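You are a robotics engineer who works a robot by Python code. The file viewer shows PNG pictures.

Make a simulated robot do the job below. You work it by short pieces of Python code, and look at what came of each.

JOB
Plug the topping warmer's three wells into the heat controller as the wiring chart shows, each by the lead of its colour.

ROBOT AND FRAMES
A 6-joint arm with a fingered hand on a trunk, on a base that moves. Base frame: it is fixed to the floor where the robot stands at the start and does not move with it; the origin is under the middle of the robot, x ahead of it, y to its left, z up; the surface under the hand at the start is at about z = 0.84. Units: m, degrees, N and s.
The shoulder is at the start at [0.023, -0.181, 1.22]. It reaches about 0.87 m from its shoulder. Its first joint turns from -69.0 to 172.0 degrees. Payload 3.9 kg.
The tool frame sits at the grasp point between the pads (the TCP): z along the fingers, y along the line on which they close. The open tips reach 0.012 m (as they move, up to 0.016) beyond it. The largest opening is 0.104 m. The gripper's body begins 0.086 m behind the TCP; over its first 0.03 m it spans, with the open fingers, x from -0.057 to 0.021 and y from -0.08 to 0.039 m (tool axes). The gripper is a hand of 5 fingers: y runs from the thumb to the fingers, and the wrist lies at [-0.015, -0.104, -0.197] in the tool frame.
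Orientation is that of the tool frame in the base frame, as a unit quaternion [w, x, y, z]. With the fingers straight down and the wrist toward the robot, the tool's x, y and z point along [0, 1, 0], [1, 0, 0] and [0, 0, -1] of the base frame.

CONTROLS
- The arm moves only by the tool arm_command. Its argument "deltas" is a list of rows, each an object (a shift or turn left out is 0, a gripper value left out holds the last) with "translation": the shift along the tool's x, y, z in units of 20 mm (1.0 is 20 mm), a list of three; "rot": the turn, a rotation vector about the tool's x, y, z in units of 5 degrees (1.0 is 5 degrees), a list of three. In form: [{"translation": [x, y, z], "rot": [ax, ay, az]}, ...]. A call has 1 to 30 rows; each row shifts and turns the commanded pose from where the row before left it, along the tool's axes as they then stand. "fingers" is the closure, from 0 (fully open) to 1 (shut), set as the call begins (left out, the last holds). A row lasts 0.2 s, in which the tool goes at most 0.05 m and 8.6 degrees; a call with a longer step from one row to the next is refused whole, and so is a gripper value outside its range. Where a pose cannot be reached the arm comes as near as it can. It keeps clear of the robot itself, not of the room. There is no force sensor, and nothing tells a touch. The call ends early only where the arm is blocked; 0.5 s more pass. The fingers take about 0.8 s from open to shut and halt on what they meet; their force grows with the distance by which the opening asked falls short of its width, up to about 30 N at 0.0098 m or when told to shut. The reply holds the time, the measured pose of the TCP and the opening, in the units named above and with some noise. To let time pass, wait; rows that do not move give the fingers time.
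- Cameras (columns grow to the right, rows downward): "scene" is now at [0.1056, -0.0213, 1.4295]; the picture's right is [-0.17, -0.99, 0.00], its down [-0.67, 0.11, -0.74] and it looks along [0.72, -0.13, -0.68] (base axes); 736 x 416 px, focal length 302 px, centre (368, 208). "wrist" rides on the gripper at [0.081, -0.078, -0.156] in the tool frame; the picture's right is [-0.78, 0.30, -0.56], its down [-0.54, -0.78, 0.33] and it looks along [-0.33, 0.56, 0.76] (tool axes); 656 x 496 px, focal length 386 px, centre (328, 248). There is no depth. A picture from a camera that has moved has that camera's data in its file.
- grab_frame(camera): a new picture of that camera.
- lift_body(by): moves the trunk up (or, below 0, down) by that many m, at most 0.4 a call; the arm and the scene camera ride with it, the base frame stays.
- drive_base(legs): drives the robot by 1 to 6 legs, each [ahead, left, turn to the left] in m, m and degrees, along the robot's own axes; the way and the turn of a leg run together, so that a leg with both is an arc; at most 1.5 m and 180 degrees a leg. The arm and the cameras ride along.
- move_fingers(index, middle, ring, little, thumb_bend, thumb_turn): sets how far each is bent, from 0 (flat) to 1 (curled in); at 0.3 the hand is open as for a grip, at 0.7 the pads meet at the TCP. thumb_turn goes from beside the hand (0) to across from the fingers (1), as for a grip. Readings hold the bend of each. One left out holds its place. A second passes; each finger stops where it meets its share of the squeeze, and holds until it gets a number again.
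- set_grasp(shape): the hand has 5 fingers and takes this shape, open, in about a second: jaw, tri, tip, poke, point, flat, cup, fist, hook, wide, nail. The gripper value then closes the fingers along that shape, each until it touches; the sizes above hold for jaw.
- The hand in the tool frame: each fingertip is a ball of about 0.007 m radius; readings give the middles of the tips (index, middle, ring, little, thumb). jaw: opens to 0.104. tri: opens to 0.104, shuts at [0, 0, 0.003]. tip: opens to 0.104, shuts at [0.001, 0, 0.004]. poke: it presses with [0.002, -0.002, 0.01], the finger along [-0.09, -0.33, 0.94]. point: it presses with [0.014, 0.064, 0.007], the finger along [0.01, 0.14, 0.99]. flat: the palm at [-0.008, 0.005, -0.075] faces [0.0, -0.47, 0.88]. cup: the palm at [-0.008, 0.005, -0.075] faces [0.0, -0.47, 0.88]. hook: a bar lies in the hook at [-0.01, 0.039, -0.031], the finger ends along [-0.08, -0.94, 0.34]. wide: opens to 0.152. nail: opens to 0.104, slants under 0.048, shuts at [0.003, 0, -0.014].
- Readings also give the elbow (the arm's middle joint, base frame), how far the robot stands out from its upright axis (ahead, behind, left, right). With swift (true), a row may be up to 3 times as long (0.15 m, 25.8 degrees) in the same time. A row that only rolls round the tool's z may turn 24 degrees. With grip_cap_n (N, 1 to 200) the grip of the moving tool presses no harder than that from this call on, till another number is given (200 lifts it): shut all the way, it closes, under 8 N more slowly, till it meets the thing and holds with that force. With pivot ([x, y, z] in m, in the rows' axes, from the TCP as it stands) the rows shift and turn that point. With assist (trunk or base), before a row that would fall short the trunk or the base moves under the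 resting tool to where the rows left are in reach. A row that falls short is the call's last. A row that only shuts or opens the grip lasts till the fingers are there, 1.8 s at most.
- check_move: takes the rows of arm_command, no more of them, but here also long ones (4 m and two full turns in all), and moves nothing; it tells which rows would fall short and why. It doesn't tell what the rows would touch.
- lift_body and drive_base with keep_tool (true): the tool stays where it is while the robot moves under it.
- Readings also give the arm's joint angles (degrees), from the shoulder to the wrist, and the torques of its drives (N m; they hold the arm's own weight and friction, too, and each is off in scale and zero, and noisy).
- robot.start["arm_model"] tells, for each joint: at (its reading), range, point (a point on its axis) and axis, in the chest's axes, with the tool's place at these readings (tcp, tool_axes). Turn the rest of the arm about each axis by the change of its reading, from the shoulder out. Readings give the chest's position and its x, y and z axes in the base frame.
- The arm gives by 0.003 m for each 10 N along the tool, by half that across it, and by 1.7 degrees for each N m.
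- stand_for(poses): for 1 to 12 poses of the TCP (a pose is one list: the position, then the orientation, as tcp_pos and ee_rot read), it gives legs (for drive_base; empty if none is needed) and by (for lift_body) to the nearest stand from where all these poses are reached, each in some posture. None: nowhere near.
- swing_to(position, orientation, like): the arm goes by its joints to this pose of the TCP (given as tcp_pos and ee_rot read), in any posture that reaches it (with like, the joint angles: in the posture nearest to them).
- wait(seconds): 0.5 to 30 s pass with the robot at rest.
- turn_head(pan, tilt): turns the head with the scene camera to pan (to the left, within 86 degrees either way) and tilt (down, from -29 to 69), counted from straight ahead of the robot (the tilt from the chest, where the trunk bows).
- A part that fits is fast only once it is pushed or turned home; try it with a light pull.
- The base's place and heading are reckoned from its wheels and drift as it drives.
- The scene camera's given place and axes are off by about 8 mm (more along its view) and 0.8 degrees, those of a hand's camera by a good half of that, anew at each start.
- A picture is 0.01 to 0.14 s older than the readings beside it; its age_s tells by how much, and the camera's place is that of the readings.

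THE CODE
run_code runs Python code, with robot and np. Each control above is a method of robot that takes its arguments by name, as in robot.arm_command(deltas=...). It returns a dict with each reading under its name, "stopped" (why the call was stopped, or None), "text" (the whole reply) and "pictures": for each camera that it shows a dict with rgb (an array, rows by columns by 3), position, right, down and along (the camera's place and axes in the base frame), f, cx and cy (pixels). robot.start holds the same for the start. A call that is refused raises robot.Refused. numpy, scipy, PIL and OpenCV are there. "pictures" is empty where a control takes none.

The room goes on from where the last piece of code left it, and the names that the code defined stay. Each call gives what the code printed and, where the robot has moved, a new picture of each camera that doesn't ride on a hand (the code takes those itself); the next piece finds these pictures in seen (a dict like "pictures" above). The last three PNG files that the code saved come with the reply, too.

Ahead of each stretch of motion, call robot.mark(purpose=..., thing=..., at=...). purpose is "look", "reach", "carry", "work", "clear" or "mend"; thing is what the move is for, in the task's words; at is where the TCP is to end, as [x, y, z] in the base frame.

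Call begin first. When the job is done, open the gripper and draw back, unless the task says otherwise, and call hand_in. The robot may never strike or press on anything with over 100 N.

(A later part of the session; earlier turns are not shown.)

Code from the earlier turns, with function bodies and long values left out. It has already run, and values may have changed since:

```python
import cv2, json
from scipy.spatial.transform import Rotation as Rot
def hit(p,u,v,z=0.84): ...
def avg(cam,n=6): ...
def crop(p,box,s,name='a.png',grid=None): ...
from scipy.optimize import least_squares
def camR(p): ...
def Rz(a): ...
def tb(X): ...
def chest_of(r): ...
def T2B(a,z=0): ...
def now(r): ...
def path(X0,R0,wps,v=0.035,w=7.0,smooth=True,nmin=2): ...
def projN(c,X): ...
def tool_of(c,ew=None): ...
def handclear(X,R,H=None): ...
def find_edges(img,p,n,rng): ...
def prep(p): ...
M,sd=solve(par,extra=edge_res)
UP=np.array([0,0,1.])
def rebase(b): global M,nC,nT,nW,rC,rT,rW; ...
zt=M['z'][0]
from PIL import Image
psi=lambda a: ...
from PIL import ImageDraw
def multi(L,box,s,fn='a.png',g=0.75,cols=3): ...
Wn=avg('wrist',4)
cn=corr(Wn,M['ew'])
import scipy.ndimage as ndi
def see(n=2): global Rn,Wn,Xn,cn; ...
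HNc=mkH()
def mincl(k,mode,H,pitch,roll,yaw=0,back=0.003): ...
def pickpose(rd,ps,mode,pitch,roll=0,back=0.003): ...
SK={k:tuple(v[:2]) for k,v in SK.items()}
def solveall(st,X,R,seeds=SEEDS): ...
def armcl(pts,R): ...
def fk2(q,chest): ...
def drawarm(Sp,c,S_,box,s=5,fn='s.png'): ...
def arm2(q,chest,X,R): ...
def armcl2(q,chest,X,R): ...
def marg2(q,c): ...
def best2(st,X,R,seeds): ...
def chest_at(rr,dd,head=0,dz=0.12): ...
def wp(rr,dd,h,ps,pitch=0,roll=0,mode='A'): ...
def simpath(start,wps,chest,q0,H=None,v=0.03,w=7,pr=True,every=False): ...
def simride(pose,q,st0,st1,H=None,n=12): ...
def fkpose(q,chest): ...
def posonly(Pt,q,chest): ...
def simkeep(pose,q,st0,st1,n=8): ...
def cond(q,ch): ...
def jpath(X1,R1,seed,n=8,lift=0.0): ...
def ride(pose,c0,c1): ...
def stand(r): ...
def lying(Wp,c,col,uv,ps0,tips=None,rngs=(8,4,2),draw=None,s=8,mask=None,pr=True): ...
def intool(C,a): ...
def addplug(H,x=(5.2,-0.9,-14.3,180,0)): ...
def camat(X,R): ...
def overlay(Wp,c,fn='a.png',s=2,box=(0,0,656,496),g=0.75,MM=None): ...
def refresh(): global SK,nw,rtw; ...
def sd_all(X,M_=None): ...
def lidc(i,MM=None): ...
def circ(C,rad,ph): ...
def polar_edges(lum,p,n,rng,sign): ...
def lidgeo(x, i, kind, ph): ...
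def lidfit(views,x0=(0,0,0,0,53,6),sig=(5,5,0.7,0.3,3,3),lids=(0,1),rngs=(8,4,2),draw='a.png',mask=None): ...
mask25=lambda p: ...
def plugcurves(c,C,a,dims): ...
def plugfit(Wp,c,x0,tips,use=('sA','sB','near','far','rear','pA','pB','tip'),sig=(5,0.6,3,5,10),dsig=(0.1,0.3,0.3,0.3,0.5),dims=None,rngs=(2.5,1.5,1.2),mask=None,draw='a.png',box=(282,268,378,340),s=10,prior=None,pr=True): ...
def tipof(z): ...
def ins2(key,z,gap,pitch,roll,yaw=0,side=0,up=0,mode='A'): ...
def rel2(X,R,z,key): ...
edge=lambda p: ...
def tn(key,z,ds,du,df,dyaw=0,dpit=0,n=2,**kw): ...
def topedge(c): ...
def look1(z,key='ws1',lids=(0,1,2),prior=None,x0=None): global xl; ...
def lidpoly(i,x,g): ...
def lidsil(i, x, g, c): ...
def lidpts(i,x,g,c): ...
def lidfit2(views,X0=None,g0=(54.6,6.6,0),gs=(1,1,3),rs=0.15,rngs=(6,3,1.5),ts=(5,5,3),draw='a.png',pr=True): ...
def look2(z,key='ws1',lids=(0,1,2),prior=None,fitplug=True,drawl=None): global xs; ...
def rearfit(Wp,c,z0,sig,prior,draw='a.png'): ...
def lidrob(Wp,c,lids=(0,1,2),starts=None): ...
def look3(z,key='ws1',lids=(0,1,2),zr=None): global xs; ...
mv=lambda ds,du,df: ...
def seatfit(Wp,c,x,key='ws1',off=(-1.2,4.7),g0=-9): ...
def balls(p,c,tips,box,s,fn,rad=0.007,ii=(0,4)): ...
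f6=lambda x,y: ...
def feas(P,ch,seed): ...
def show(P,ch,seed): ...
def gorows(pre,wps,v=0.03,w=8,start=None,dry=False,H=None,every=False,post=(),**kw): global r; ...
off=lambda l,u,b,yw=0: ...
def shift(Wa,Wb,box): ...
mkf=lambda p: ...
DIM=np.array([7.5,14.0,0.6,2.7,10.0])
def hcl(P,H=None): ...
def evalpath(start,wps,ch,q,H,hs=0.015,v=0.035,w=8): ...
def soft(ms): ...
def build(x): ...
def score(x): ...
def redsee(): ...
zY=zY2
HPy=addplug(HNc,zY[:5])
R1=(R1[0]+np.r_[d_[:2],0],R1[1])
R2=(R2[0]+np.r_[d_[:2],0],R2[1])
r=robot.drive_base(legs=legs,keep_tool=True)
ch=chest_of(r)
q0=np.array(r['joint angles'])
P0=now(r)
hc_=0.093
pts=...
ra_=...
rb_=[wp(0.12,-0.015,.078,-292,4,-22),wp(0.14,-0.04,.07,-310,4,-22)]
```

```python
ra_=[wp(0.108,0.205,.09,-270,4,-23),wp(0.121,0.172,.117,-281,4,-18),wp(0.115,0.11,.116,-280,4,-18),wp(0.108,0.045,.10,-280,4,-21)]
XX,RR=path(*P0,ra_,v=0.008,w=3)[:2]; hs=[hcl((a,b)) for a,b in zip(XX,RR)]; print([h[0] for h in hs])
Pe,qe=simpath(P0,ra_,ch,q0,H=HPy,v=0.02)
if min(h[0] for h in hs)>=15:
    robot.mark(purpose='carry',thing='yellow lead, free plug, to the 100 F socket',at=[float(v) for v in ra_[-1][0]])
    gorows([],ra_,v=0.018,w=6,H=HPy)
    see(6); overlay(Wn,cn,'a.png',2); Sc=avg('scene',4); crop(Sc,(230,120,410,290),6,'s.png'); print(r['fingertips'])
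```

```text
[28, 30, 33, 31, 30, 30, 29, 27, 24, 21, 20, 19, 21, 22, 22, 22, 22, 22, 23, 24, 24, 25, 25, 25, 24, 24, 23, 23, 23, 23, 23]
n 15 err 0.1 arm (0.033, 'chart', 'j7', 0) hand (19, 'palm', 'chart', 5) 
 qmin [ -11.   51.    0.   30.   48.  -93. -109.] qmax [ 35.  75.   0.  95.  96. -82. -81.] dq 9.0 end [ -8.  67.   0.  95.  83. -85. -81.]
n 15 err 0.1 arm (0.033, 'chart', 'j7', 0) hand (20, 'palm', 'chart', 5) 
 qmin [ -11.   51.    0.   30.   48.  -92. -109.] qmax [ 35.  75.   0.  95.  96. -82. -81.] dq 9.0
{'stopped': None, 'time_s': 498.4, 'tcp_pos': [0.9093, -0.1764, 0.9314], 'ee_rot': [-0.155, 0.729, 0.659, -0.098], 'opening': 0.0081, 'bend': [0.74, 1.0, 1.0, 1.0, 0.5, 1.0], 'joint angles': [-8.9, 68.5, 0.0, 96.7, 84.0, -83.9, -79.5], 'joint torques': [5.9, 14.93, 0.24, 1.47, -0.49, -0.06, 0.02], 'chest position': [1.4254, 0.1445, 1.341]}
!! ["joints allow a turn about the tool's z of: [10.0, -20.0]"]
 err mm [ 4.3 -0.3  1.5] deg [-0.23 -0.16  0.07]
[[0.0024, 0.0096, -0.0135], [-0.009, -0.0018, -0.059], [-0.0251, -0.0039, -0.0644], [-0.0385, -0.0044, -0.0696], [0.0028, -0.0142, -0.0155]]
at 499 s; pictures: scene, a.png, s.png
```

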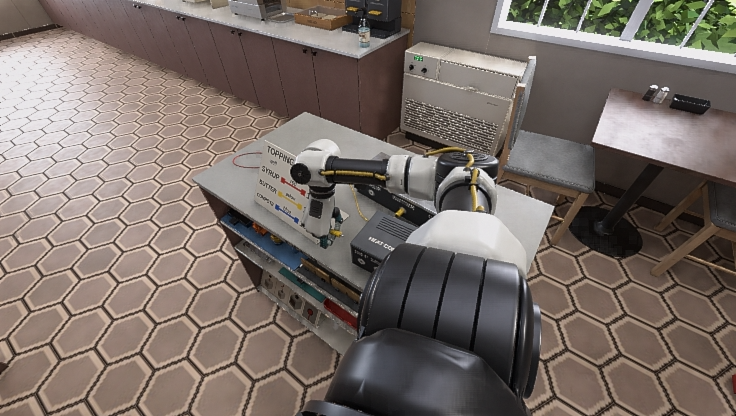

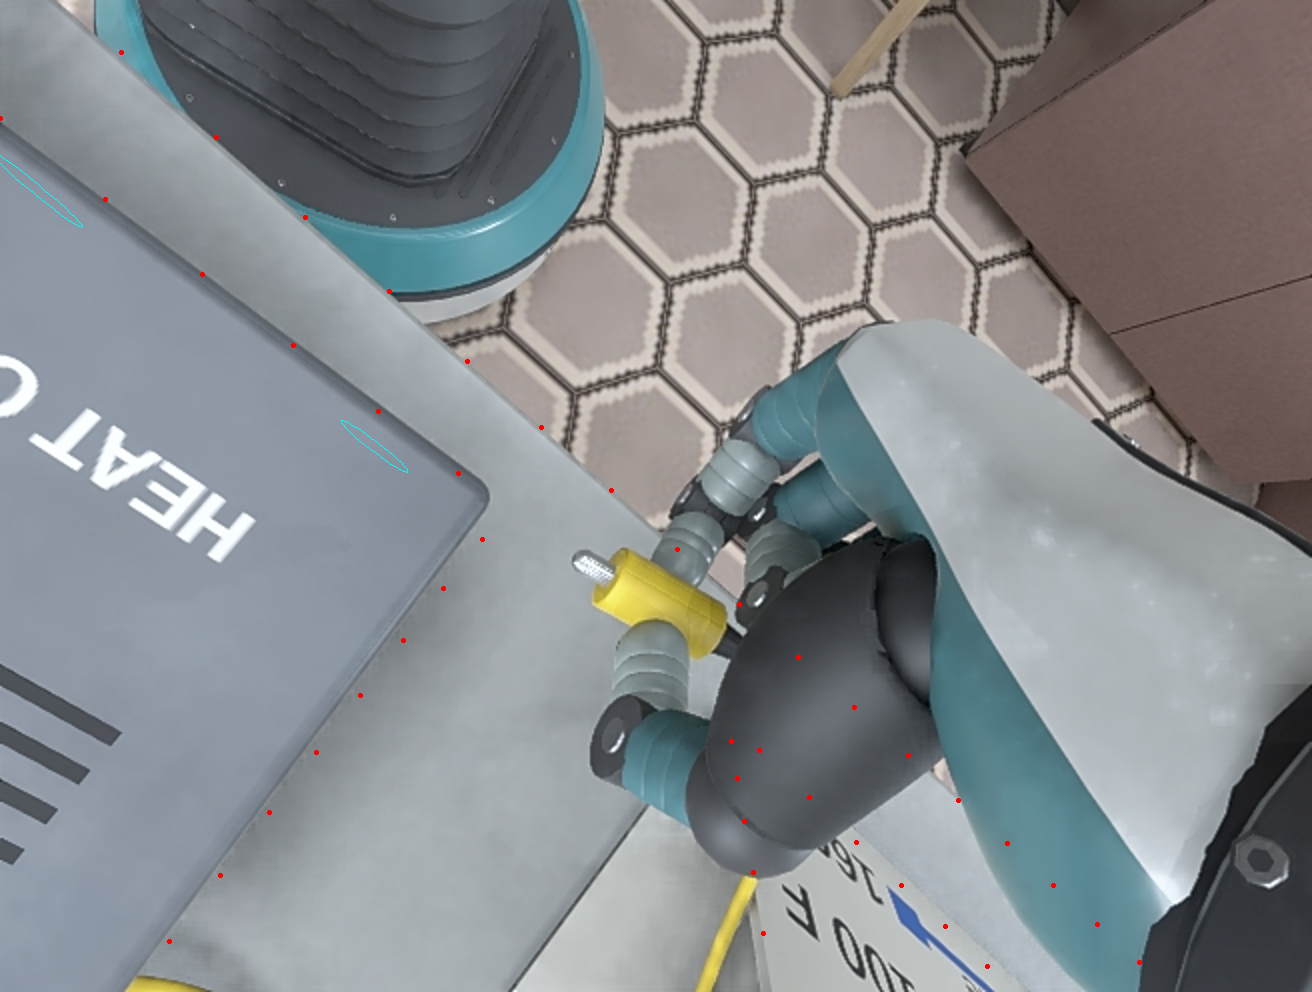

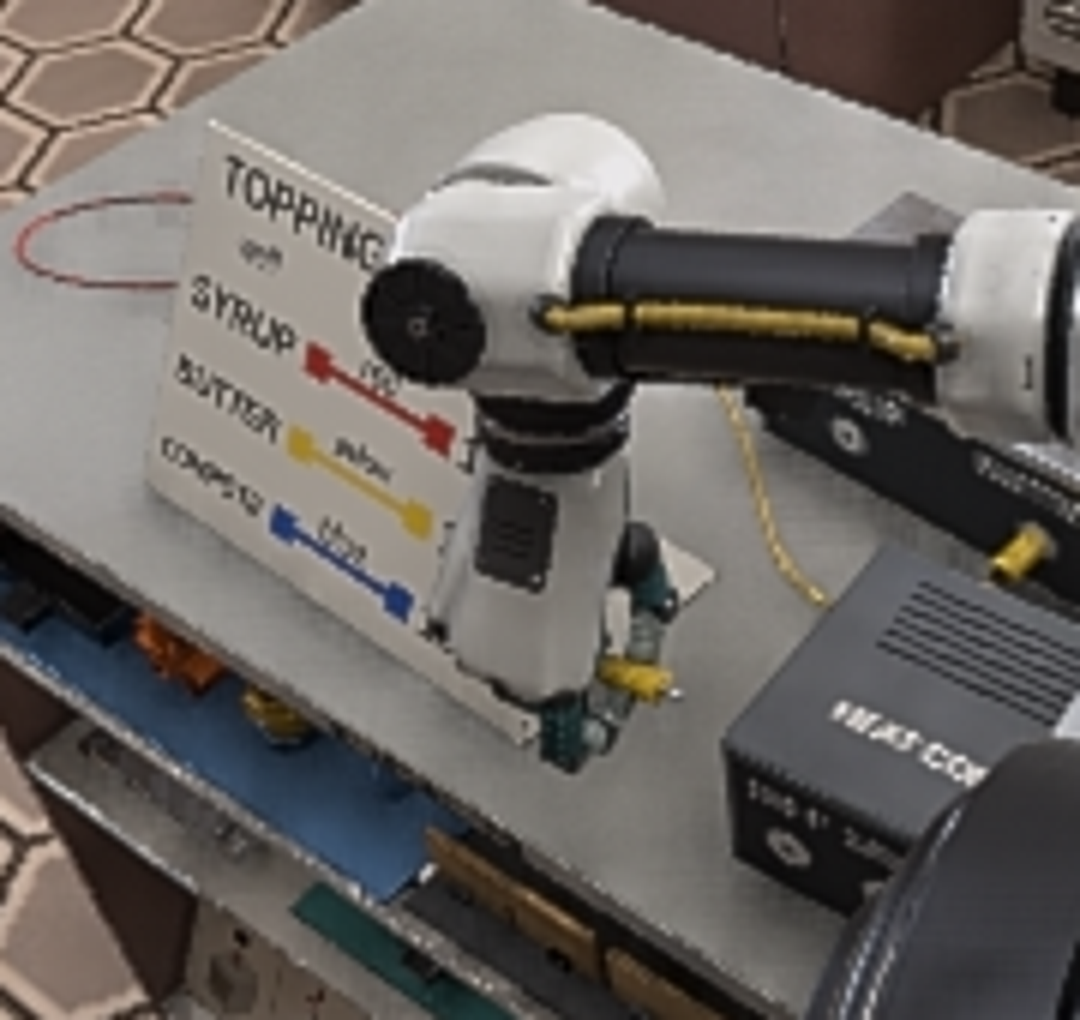

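```python
see(8); VA=(Wn,cn)
for (u,v) in ((256,515),(219,561),(30,441),(86,410),(121,735),(113,746),(487,495)):
    print(tb(hit(cn,u/2,v/2,zt+0.093)).round(4))
pts={'ring0':SK['cs0'][0],'ring1':SK['cs1'][0],'corner':T2B((0.152,0.046),zt+0.093),'H':hit(cn,219/2,561/2,zt+0.093),'T':hit(cn,15,220,zt+0.093)}
ch=chest_of(r)
for nm,P in [('c',wp(0.13,-0.025,.08,-295,4,-28)),('c2',wp(0.14,-0.03,.08,-295,4,-30)),('c3',wp(0.15,-0.03,.08,-300,4,-30)),('c4',wp(0.15,-0.04,.09,-295,4,-30)),('d',wp(0.15,-0.035,.08,-310,6,-30)),('e',wp(0.165,-0.035,.07,-325,8,-28))]:
    c=camat(*P); S,n=SK['cs0']; v=c['position']-S
    print(nm,'graze %.1f'%np.degrees(np.arcsin(v@n/np.linalg.norm(v))),{k:projN(c,p[None])[0].round().astype(int).tolist() for k,p in pts.items()},show(P,ch,[-10,55,0,110,60,-95,-110]))
```

```text
[0.1895 0.0788]
[0.1885 0.0899]
[0.2269 0.0927]
[0.2245 0.0825]
[0.1795 0.1245]
[0.1792 0.1267]
[0.1573 0.0456]
c graze 11.6 {'ring0': [131, 285], 'ring1': [59, 201], 'corner': [163, 374], 'H': [-23, 375], 'T': [-121, 286]} ([-9, 53, 0, 110, 62, -96, -82], 0.131)
c2 graze 14.3 {'ring0': [137, 304], 'ring1': [66, 222], 'corner': [168, 402], 'H': [-13, 405], 'T': [-108, 321]} ([-11, 53, 0, 114, 59, -96, -79], 0.132)
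c3 graze 13.1 {'ring0': [147, 305], 'ring1': [86, 219], 'corner': [174, 407], 'H': [-2, 397], 'T': [-85, 306]} ([-15, 56, 0, 116, 60, -93, -82], 0.139)
c4 graze 16.2 {'ring0': [135, 326], 'ring1': [67, 250], 'corner': [163, 424], 'H': [-5, 430], 'T': [-92, 354]} ([-14, 56, 0, 118, 61, -94, -75], 0.146)
d graze 12.7 {'ring0': [140, 283], 'ring1': [96, 189], 'corner': [147, 384], 'H': [-25, 344], 'T': [-87, 240]} ([-12, 51, 0, 116, 56, -101, -91], 0.122)
e graze 10.5 {'ring0': [149, 275], 'ring1': [132, 172], 'corner': [133, 381], 'H': [-29, 296], 'T': [-55, 176]} ([-14, 48, 0, 118, 53, -104, -105], 0.115)
at 499 s; pictures: none, as the robot has not moved
```

```python
Pc=wp(0.148,-0.018,.082,-298,4,-29)
c=camat(*Pc); S,n=SK['cs0']; v=c['position']-S
print('graze %.1f'%np.degrees(np.arcsin(v@n/np.linalg.norm(v))),{k:projN(c,p[None])[0].round().astype(int).tolist() for k,p in pts.items()})
rb_=[wp(0.118,0.003,.09,-286,4,-25),Pc]
Pe,qe=simpath(now(r),rb_,ch,r['joint angles'],H=HPy,v=0.015)
robot.mark(purpose='carry',thing='yellow lead, free plug, to the 100 F socket',at=[float(v) for v in Pc[0]])
gorows([],rb_,v=0.018,w=6,H=HPy)
see(8); VB=(Wn,cn); overlay(Wn,cn,'a.png',2); Sc=avg('scene',4); crop(Sc,(250,140,430,310),6,'s.png'); print(r['fingertips'])
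```

```text
graze 9.7 {'ring0': [167, 295], 'ring1': [105, 212], 'corner': [203, 389], 'H': [34, 382], 'T': [-49, 295]}
n 9 err 0.1 arm (0.081, 'chart', 'j7', 0) hand (22, 'pin', 'ctrl', 1) 
 qmin [-16.  59.   0.  96.  65. -91. -81.] qmax [ -8.  68.   0. 115.  84. -84. -78.] dq 4.0 end [-16.  60.   0. 115.  65. -89. -81.]
n 7 err 0.1 arm (0.081, 'chart', 'j7', 0) hand (22, 'pin', 'ctrl', 1) 
 qmin [-16.  59.   0.  96.  65. -91. -81.] qmax [ -8.  68.   0. 115.  84. -84. -78.] dq 4.0
{'stopped': None, 'time_s': 500.5, 'tcp_pos': [0.9728, -0.152, 0.9122], 'ee_rot': [-0.184, 0.61, 0.751, -0.174], 'opening': 0.0081, 'bend': [0.74, 1.0, 1.0, 1.0, 0.5, 1.0], 'joint angles': [-17.2, 61.8, 0.0, 115.5, 65.7, -88.1, -79.7], 'joint torques': [4.87, 11.79, 0.34, 2.14, -0.54, -0.13, 0.0], 'chest position': [1.4258, 0.1448, 1.341]}
!! ["joints allow a turn about the tool's z of: [10.0, -20.0]"]
 err mm [-2.6  3.7 -0.5] deg [ 0.16  0.1  -0.11]
[[0.0024, 0.0096, -0.0135], [-0.009, -0.0018, -0.059], [-0.0251, -0.0039, -0.0644], [-0.0385, -0.0044, -0.0696], [0.0028, -0.0142, -0.0155]]
at 501 s; pictures: scene, a.png, s.png
```

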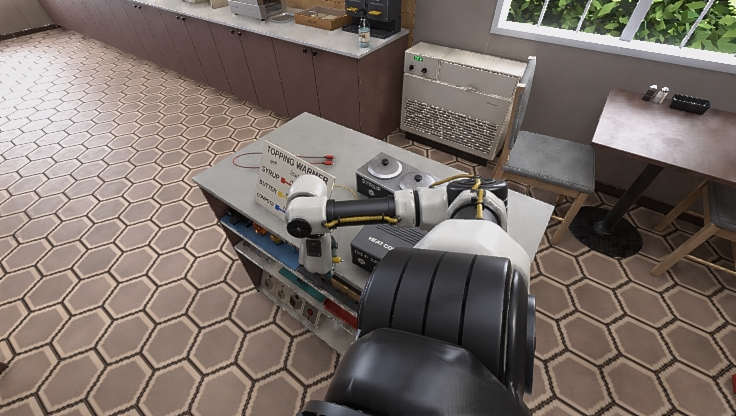

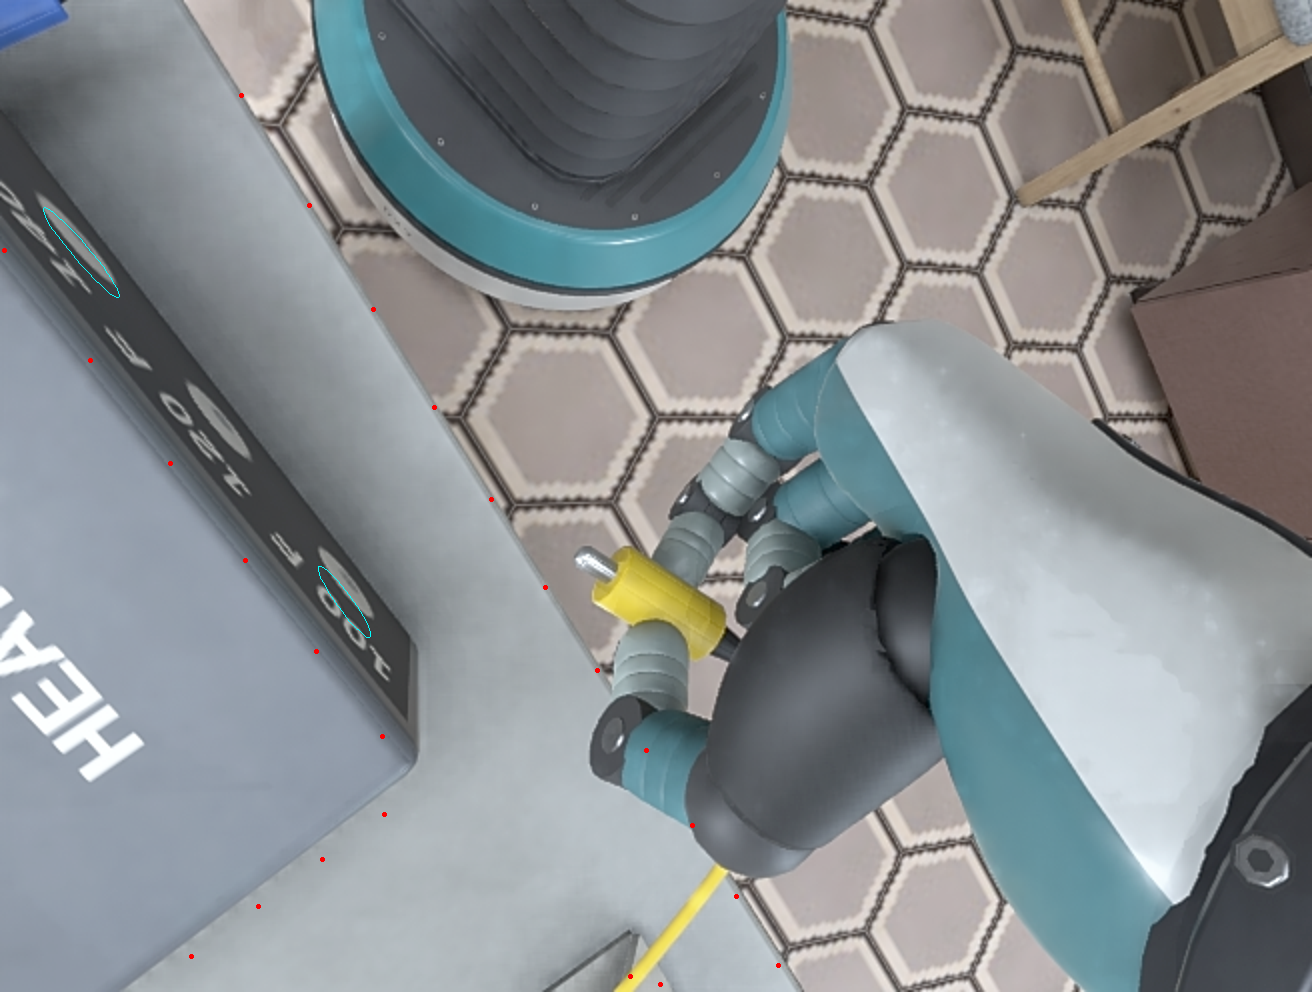

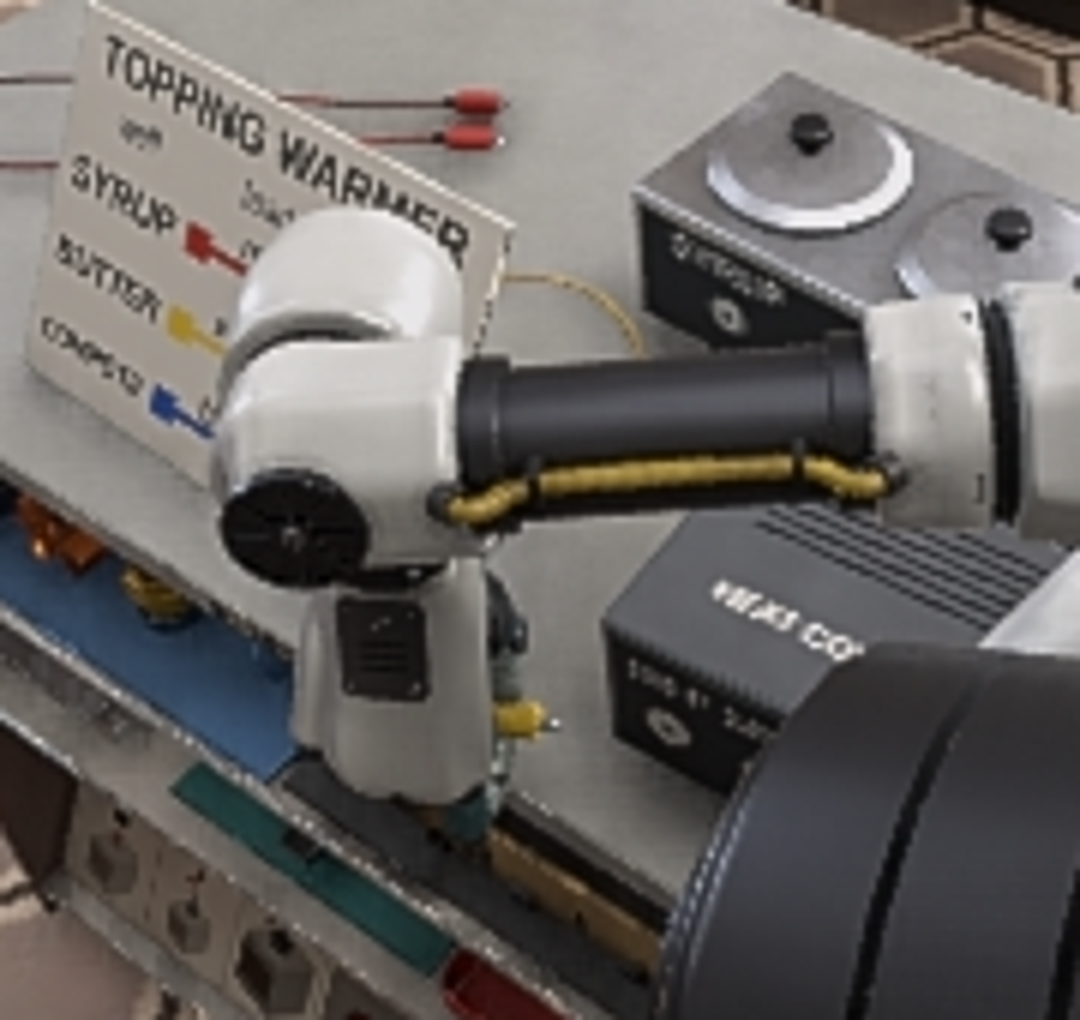

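```python
def shiftcam(c,d,rv=(0,0,0),about=None):
    q=dict(c); Rr=Rot.from_rotvec(np.radians(rv)).as_matrix(); o=np.array(c['position']) if about is None else about
    q['position']=Rr@(np.array(c['position'])-o)+o+np.array(d)
    for k in('right','down','along'): q[k]=Rr@c[k]
    return q
nc=SK['cs0'][1]; rtc=np.cross(-nc,UP); BC=np.array([rtc,-nc,UP]).T   # controller frame: side, in, up
def ringfit(Wp,c,socks,x0=np.zeros(6),rngs=(6,3,1.5,1.2),srot=(0.15,0.15,0.5),rad=0.0111,draw='a.png',box=(0,80,240,360),s=4,key='cs0',B=None,phs=None):
    B=BC if B is None else B; im=prep(Wp); x=np.array(x0,float); S0=SK[key][0]
    cm=lambda x:shiftcam(c,B@x[:3]/1000,B@x[3:6],about=np.array(c['position']))
    ph=np.linspace(0,2*np.pi,48,endpoint=False) if phs is None else phs
    rp=lambda k,ph,rad=rad:SK[k][0]+rad*(np.outer(np.cos(ph),B[:,0])+np.outer(np.sin(ph),UP))
    for rg in rngs:
        E=[]; cc=cm(x)
        for k in socks:
            p=projN(cc,rp(k,ph)); t=projN(cc,rp(k,ph+1e-3))-p; t/=np.linalg.norm(t,axis=1)[:,None]; n_=np.c_[-t[:,1],t[:,0]]
            q,st=find_edges(im,p,n_,rg); ok=st>10; E.append((k,ph[ok],q[ok],n_[ok]))
        f=lambda x:np.concatenate([((projN(cm(x),rp(k,p_))-q)*n_).sum(1)/0.4 for k,p_,q,n_ in E]+[x[:3]/10,x[3:]/np.array(srot)])
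        S_=least_squares(f,x+1e-3,loss='soft_l1'); x=S_.x
    print('ringfit',x.round(2),'sd',np.sqrt(np.diag(np.linalg.inv(S_.jac.T@S_.jac))).round(2),'rms %.2f'%(0.4*np.sqrt(np.mean(S_.fun[:-6]**2))))
    if draw:
        I=Image.fromarray((255*(Wp['rgb']/255.)**0.7).astype(np.uint8)).crop(box).resize(((box[2]-box[0])*s,(box[3]-box[1])*s),Image.BICUBIC); d=ImageDraw.Draw(I); o=np.array(box[:2])
        for k,p_,q,n_ in E:
            d.line([tuple(v) for v in (projN(cm(x),rp(k,np.linspace(0,2*np.pi,50)))-o)*s],fill='cyan')
            for u,v in (q-o)*s: d.ellipse((u-1,v-1,u+1,v+1),outline='red')
        I.save(draw)
    return x,cm(x)
xB,cB=ringfit(*VB,['cs0','cs1','cs2'],x0=[-3.5,1.5,0,0,0,0],rngs=(3,2,1.5,1.2),s=5,box=(0,80,220,330))
```

```text
ringfit [-3.9   2.07  1.42  0.1   0.06 -1.23] sd [0.6  0.39 0.3  0.1  0.15 0.03] rms 0.12
at 501 s; pictures: a.png
```

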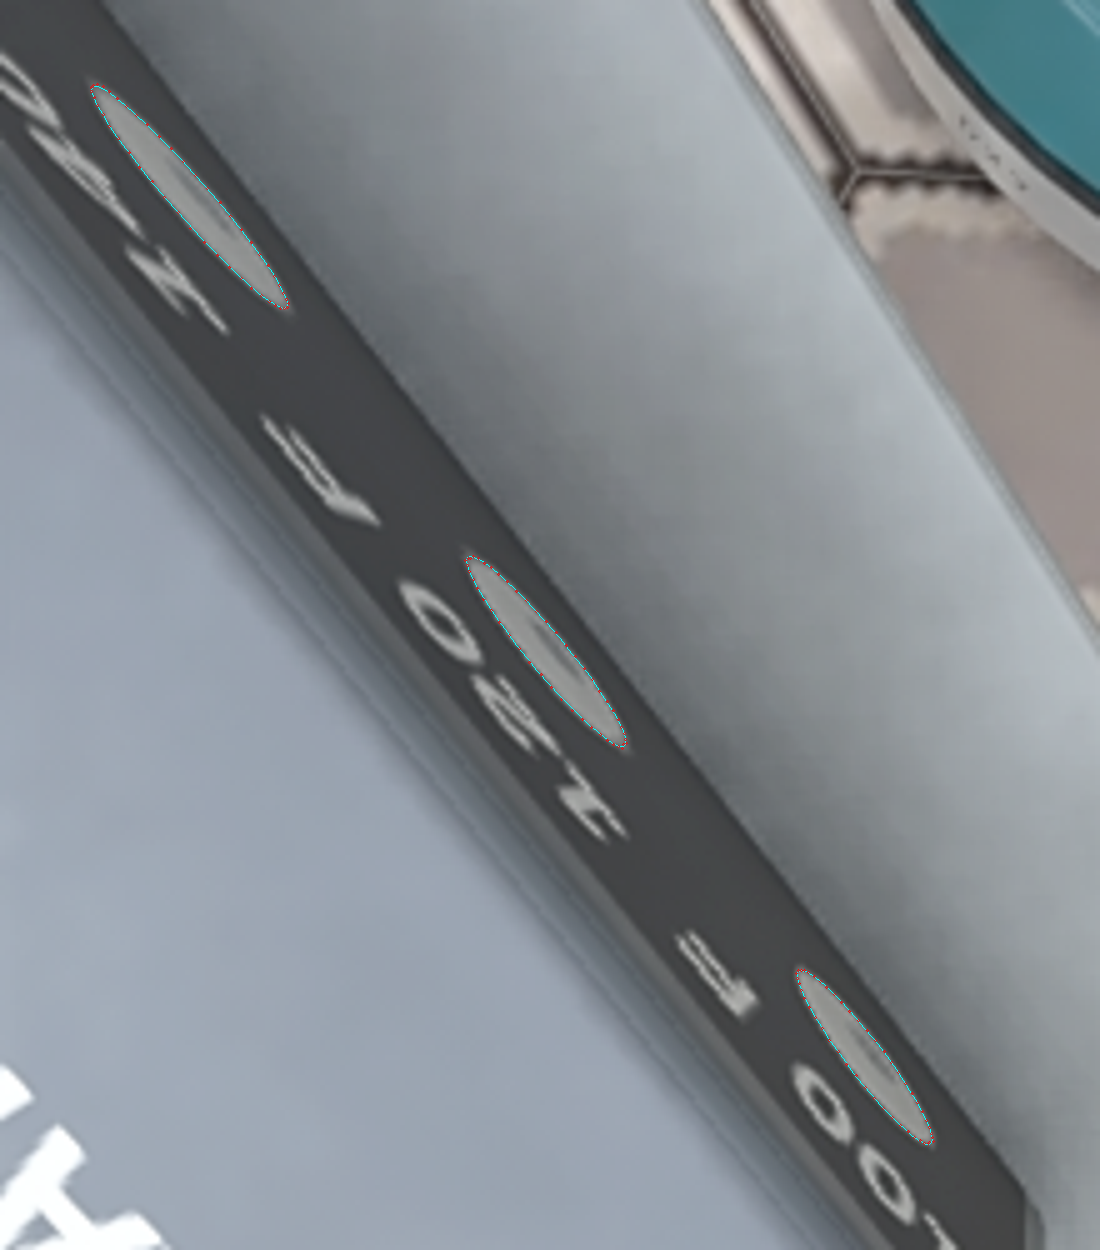

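```python
SC0=SK['cs0'][0].copy(); HT=0.0929-0.0381
def topgrid(s0,s1,i0,i1,res=0.25):
    s=np.arange(s0,s1,res); i=np.arange(i0,i1,res); S,I=np.meshgrid(s,i); return S,I
def toppts(S,I,ht=None): return SK['cs0'][0]+(S[...,None]*BC[:,0]+I[...,None]*BC[:,1])/1000+UP*(HT if ht is None else ht)
def ortho(Wp,c,S,I,ht=None):
    P=toppts(S,I,ht); uv=projN(c,P.reshape(-1,3)).reshape(*S.shape,2)-0.5
    g=Wp['rgb'].astype(float).mean(-1); o=ndi.map_coordinates(g,[uv[...,1],uv[...,0]],order=1,mode='nearest')
    ok=(uv[...,0]>1)&(uv[...,0]<654)&(uv[...,1]>1)&(uv[...,1]<494); return o,ok
def normtop(o,ok,res=0.25):
    from scipy.ndimage import median_filter
    sm=cv2.medianBlur(np.where(ok,o,np.median(o[ok])).astype(np.uint8),int(24/res)|1).astype(float); d=o-sm
    return np.where(d>0,d/np.maximum(255-sm,30),d/(0.45*sm))*ok
def topfit(Wp,c,ref,x0=np.zeros(6),blurs=(3,1.5,0.7,0.35),srot=(0.15,0.15,1.0),st=(10,10,10),pr=True,draw=None):
    S,I,T,okT=ref; res=S[0,1]-S[0,0]; x=np.array(x0,float)
    cm=lambda x:shiftcam(c,BC@x[:3]/1000,BC@x[3:6],about=np.array(c['position']))
    for b in blurs:
        o,ok=ortho(Wp,cm(x),S,I); N=normtop(o,ok); okk=ndi.binary_erosion(ok&okT,iterations=int(2*b/res)+2)
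        Tb=ndi.gaussian_filter(T*okT,b/res); Nb=ndi.gaussian_filter(N,b/res); gm=ndi.gaussian_gradient_magnitude(Tb,1)
        sel=okk&(gm>0.15*gm[okk].max()); idx=np.argwhere(sel); idx=idx[::max(1,len(idx)//2500)]
        P=toppts(S[idx[:,0],idx[:,1]],I[idx[:,0],idx[:,1]]); tv=Tb[idx[:,0],idx[:,1]]; c0=cm(x); o0=np.array(c0['position']); z0=SK['cs0'][0][2]+HT
        def f(y):
            c1=cm(y[:6]); d=(P-c1['position'])@camR(c1)@camR(c0).T; Q=o0+d*((z0-o0[2])/d[:,2:]); q=(Q-SK['cs0'][0])@BC*1000
            v=ndi.map_coordinates(Nb,[(q[:,1]-I[0,0])/res,(q[:,0]-S[0,0])/res],order=1,mode='nearest')
            return np.r_[(v*y[6]+y[7]-tv)/0.25,y[:3]/np.array(st),y[3:6]/np.array(srot),(y[6]-1)/0.5]
        S_=least_squares(f,np.r_[x,1,0]+1e-3,loss='soft_l1',diff_step=None,x_scale=[1,1,1,.2,.2,.2,.1,.1]); x=S_.x[:6]
    if pr: print('topfit',x.round(2),'sd',np.sqrt(np.diag(np.linalg.inv(S_.jac.T@S_.jac)))[:6].round(2),'gain %.2f n %d rms %.3f'%(S_.x[6],len(tv),0.25*np.sqrt(np.mean(S_.fun[:-7]**2))))
    if draw:
        o,ok=ortho(Wp,cm(x),S,I); N=normtop(o,ok); A=np.stack([T*okT,N,N],-1); Image.fromarray(np.clip(128+127*A,0,255).astype(np.uint8)[::-1]).resize((S.shape[1]*2,S.shape[0]*2)).save(draw)
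    return x,cm(x)
S,I=topgrid(-22,110,10,130)
o,ok=ortho(VB[0],cB,S,I); refB=(S,I,normtop(o,ok),ok)
xA,cA=topfit(*VA,refB,x0=[-3,1.5,1,0,0,-1],draw='a.png')
```

```text
topfit [-3.69  3.2   1.37 -0.01 -0.01 -1.36] sd [0.44 0.46 0.23 0.15 0.15 0.06] gain 1.01 n 3877 rms 0.020
at 501 s; pictures: a.png
```

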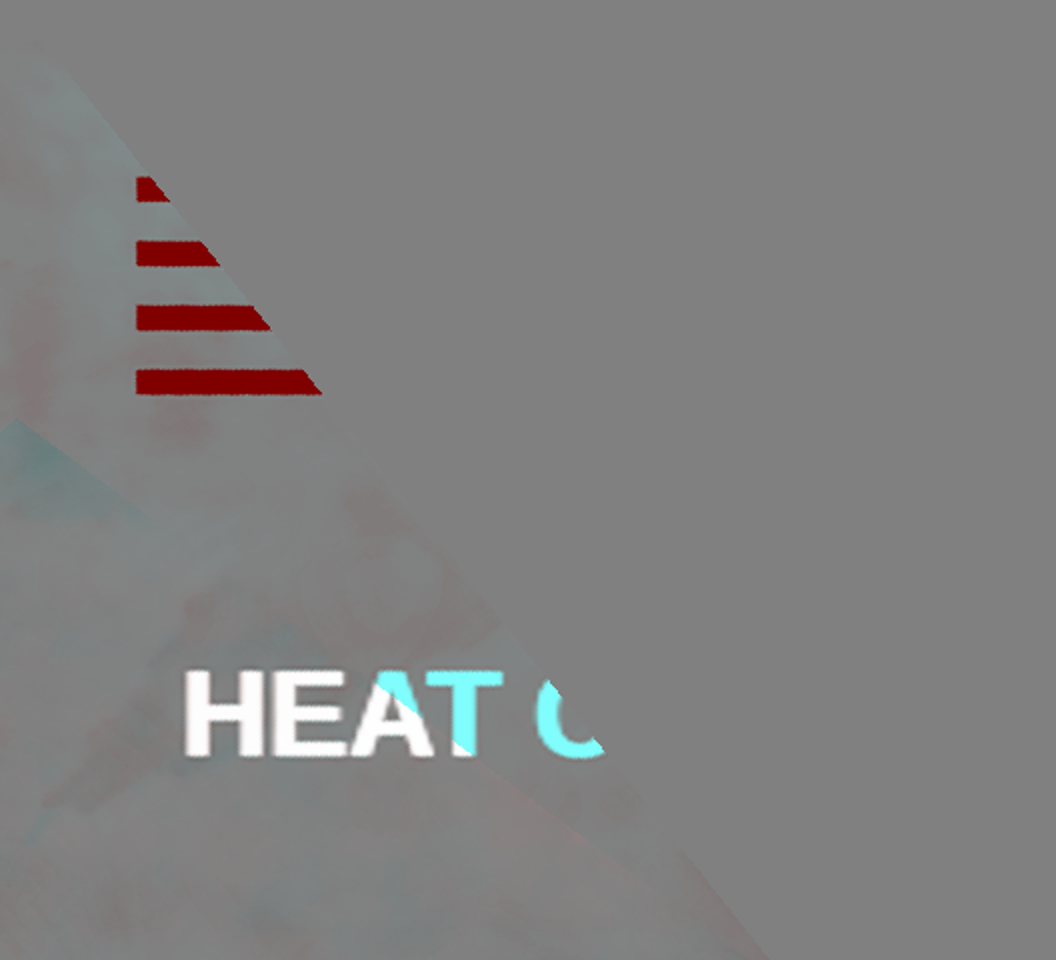

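```python
oA,okA=ortho(VA[0],cA,S,I); NA=normtop(oA,okA)
refT=(S,I,np.where(okA&refB[3],0.5*(NA+refB[2]),np.where(okA,NA,refB[2])),okA|refB[3])
def rebase_cam(c0,c1,yaw):
    global nc,rtc,BC,R1,R2
    cc=np.array([0.85,-0.15,0]); t=np.array(c0['position']); b=np.array(c1['position'])-(Rz(yaw)@(t-cc)+cc)
    f=lambda P:(Rz(-yaw)@(P[0]-cc-np.r_[b[:2],0])+cc,Rz(-yaw)@P[1]); R1,R2=f(R1),f(R2)
    rebase(np.array([b[0],b[1],yaw])); refresh(); nc=SK['cs0'][1]; rtc=np.cross(-nc,UP); BC=np.array([rtc,-nc,UP]).T
rebase_cam(VB[1],cB,-1.28)
print(stand(r))
x_,_=topfit(*VB,refT); x_,_=topfit(*VA,refT)
zY=plugfit(Wn,cn,[3.4,0.3,-12.4,175,6],r['fingertips'],dims=DIM,dsig=[.005]*5,sig=(9,9,9,8,10),rngs=(4,2.5,1.5,1.2),box=(278,262,374,338))
```

```text
(np.float64(0.513), np.float64(-0.386), np.float64(102.9))
topfit [-0.22  0.12  1.51  0.05 -0.01  0.02] sd [0.47 0.39 0.26 0.14 0.14 0.09] gain 1.00 n 3880 rms 0.010
topfit [-1.2   0.33  1.37 -0.   -0.   -0.08] sd [0.36 0.35 0.15 0.11 0.12 0.03] gain 1.00 n 2753 rms 0.007
x [  4.14  -0.18 -12.83 179.95   0.7 ] dims [ 7.5 14.   0.6  2.7 10. ] sd [0.23 0.25 0.41 0.25 0.4 ] rms 0.36 tip [ 28.1  -0.2 -12.5]
at 501 s; pictures: a.png
```

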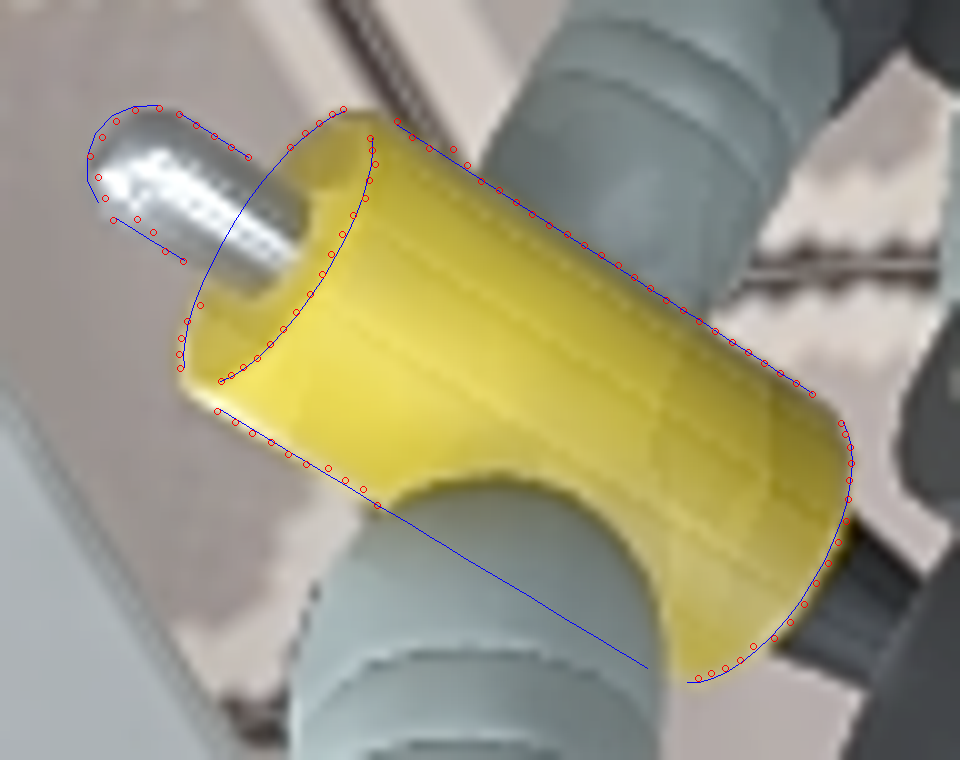

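```python
HPy=addplug(HNc,zY[:5]); ch=chest_of(r)
Pi=ins2('cs0',zY,0.02,2,-20,up=-0.001)
rc_=[wp(0.172,-0.027,.06,-332,3,-24),Pi]
Pe,qe=simpath(now(r),rc_,ch,r['joint angles'],H=HPy,v=0.015)
print(show(ins2('cs0',zY,-0.012,4,-20),ch,qe),handclear(*ins2('cs0',zY,-0.0105,3,-20),HNc))
robot.mark(purpose='carry',thing='yellow lead, free plug, to the 100 F socket',at=[float(v) for v in Pi[0]])
gorows([],rc_,v=0.015,w=6,H=HPy)
see(8); VC=(Wn,cn); overlay(Wn,cn,'b.png',2); Sc=avg('scene',6); crop(Sc,(300,215,400,300),10,'s.png'); print(r['fingertips'])
xC,cC=topfit(Wn,cn,refT,x0=[0,0,1.4,0,0,0])
zY=plugfit(Wn,cn,zY[:5],r['fingertips'],dims=DIM,dsig=[.005]*5,sig=(9,9,9,8,10),rngs=(4,2.5,1.5,1.2),box=(278,262,374,338))
rel2(*tool_of(cC),zY,'cs0')
```

```text
n 13 err 0.1 arm (0.086, 'ctrl', 'j7', 12) hand (22, 'pin', 'ctrl', 12) 
 qmin [ -24.   56.    0.  115.   58.  -96. -148.] qmax [-17.  62.   0. 118.  66. -88. -80.] dq 7.0 end [ -24.   57.    0.  115.   58.  -96. -148.]
([-27, 62, 0, 112, 61, -91, -149], 0.073) {'camera': ('ctrl', 92), 'flange': ('ctrl', 58), 'index': ('ctrl', 5), 'little': ('ctrl', 49), 'middle': ('ctrl', 20), 'palm': ('ctrl', 4), 'ring': ('ctrl', 37), 'thumb': ('ctrl', 1)}
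n 14 err 0.1 arm (0.086, 'ctrl', 'j7', 14) hand (22, 'pin', 'ctrl', 14) 
 qmin [ -24.   56.    0.  115.   58.  -96. -148.] qmax [-17.  62.   0. 118.  66. -88. -80.] dq 6.0
{'stopped': None, 'time_s': 504.9, 'tcp_pos': [0.9777, -0.1128, 0.8653], 'ee_rot': [-0.036, 0.1, 0.98, -0.17], 'opening': 0.0081, 'bend': [0.74, 1.0, 1.0, 1.0, 0.5, 1.0], 'joint angles': [-23.0, 55.1, 0.0, 114.8, 56.6, -97.9, -148.3], 'joint torques': [3.24, 10.67, 0.14, 2.52, -0.81, -0.39, 0.01], 'chest position': [1.4256, 0.1464, 1.3406]}
!! ["joints allow a turn about the tool's z of: [40.0, -20.0]"]
 err mm [ 0.4 -2.6 -1.3] deg [ 0.15  0.19 -0.07]
[[0.0024, 0.0096, -0.0135], [-0.009, -0.0018, -0.059], [-0.0251, -0.0039, -0.0644], [-0.0385, -0.0044, -0.0696], [0.0028, -0.0142, -0.0155]]
topfit [-2.51 -2.38  0.67  0.02  0.    0.11] sd [0.18 0.22 0.21 0.12 0.11 0.05] gain 0.97 n 2884 rms 0.044
x [  3.8    0.19 -12.41 179.66  -1.68] dims [ 7.5 14.   0.6  2.7 10. ] sd [0.2  0.22 0.36 0.24 0.35] rms 0.28 tip [ 27.8   0.3 -13.1]
pin tip: side -2.2 up -0.9 gap 24.3 | yaw -1.8 pitch(up) 3.5
at 505 s; pictures: scene, b.png, s.png, a.png
```

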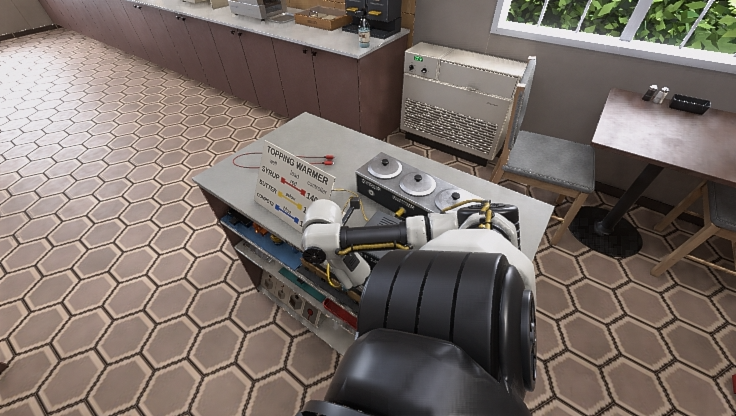

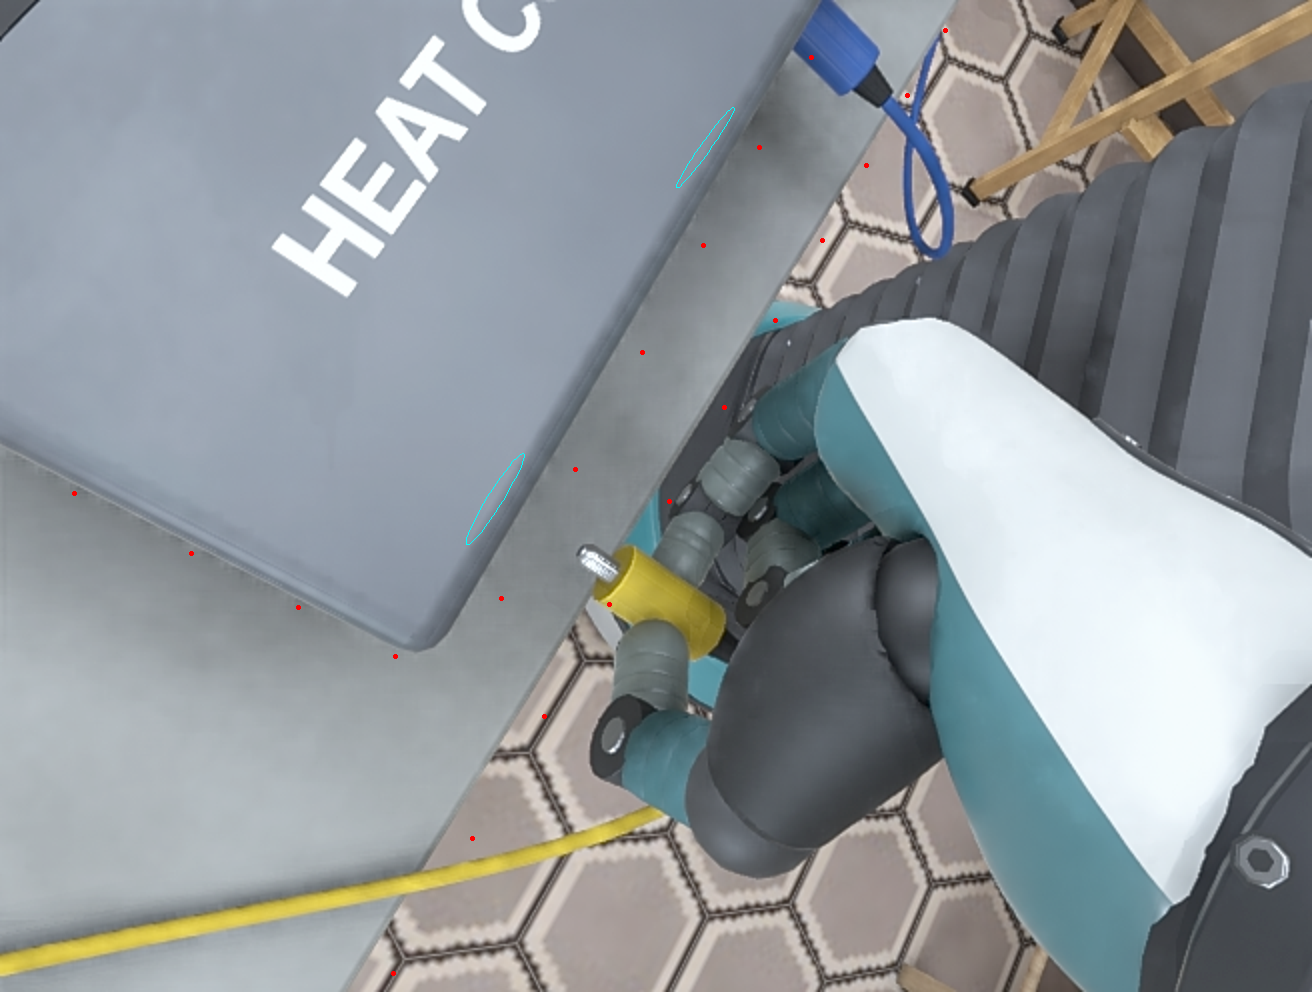

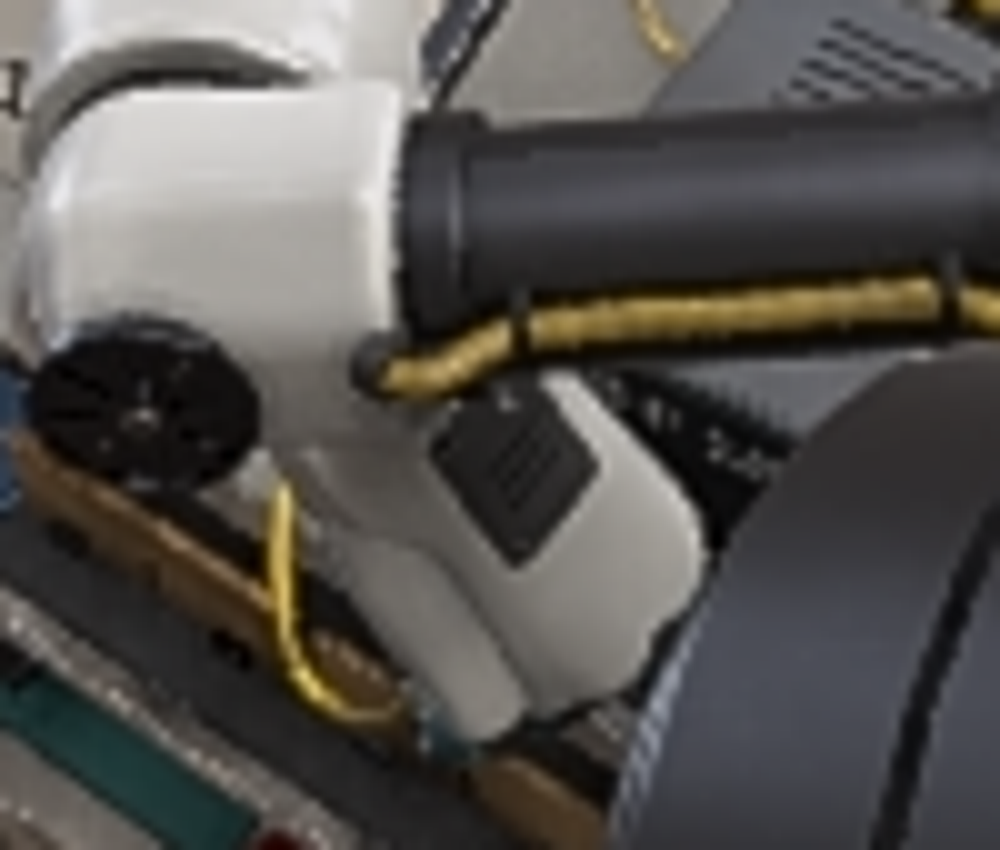

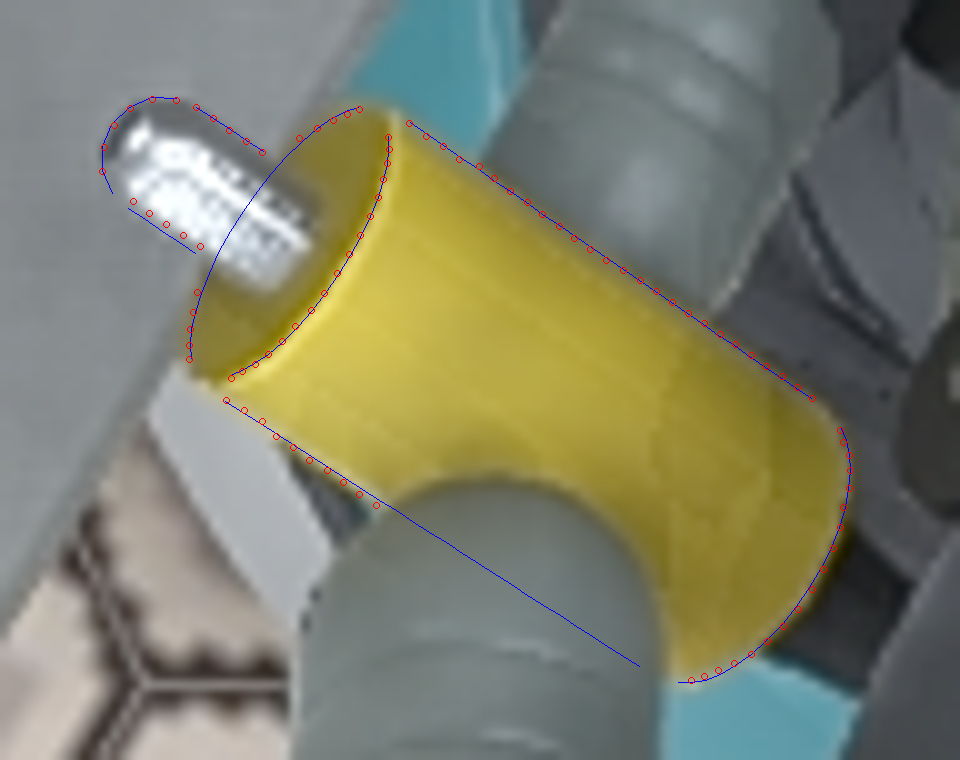

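```python
Wref=Wn; xT=xC
def look4(z,key='cs0',n=6,box=(300,262,384,346),ref=None):
    global xT,cT
    see(n); xT,cT=topfit(Wn,cn,refT if ref is None else ref,x0=xT,blurs=(2,1,0.5,0.35)); o=rel2(*tool_of(cT),z,key)
    print('rear shift',shift(Wref,Wn,(342,296,366,330)),'thumb',shift(Wref,Wn,(305,312,345,350)),'q',r['joint angles'])
    multi([Wref,Wn],box,7,'a.png',g=0.7); return o
robot.mark(purpose='carry',thing='yellow lead, free plug, to the 100 F socket',at=[float(v) for v in ins2('cs0',zY,0.005,2,-20)[0]])
tn('cs0',zY,2.2,1.9,19.0,dyaw=1.8,n=4)
o=look4(zY)
```

```text
506.2 None 0.0083 [2.42, 11.85, 0.1, 2.13, -0.65, -0.26, 0.0] [0.0043, 0.0099, -0.0137] [0.0023, -0.0127, -0.0158] []
topfit [-1.56 -0.81  0.83  0.05 -0.13  0.02] sd [0.18 0.23 0.14 0.11 0.1  0.04] gain 1.02 n 2550 rms 0.047
pin tip: side -0.1 up 1.1 gap 6.7 | yaw -0.1 pitch(up) 3.6
rear shift (array([ 0.8 , -1.47], dtype=float32), 0.952) thumb (array([ 1.9 , -0.23], dtype=float32), 0.651) q [-27.0, 61.5, 0.0, 114.4, 60.6, -91.8, -149.1]
at 506 s; pictures: scene, a.png
```

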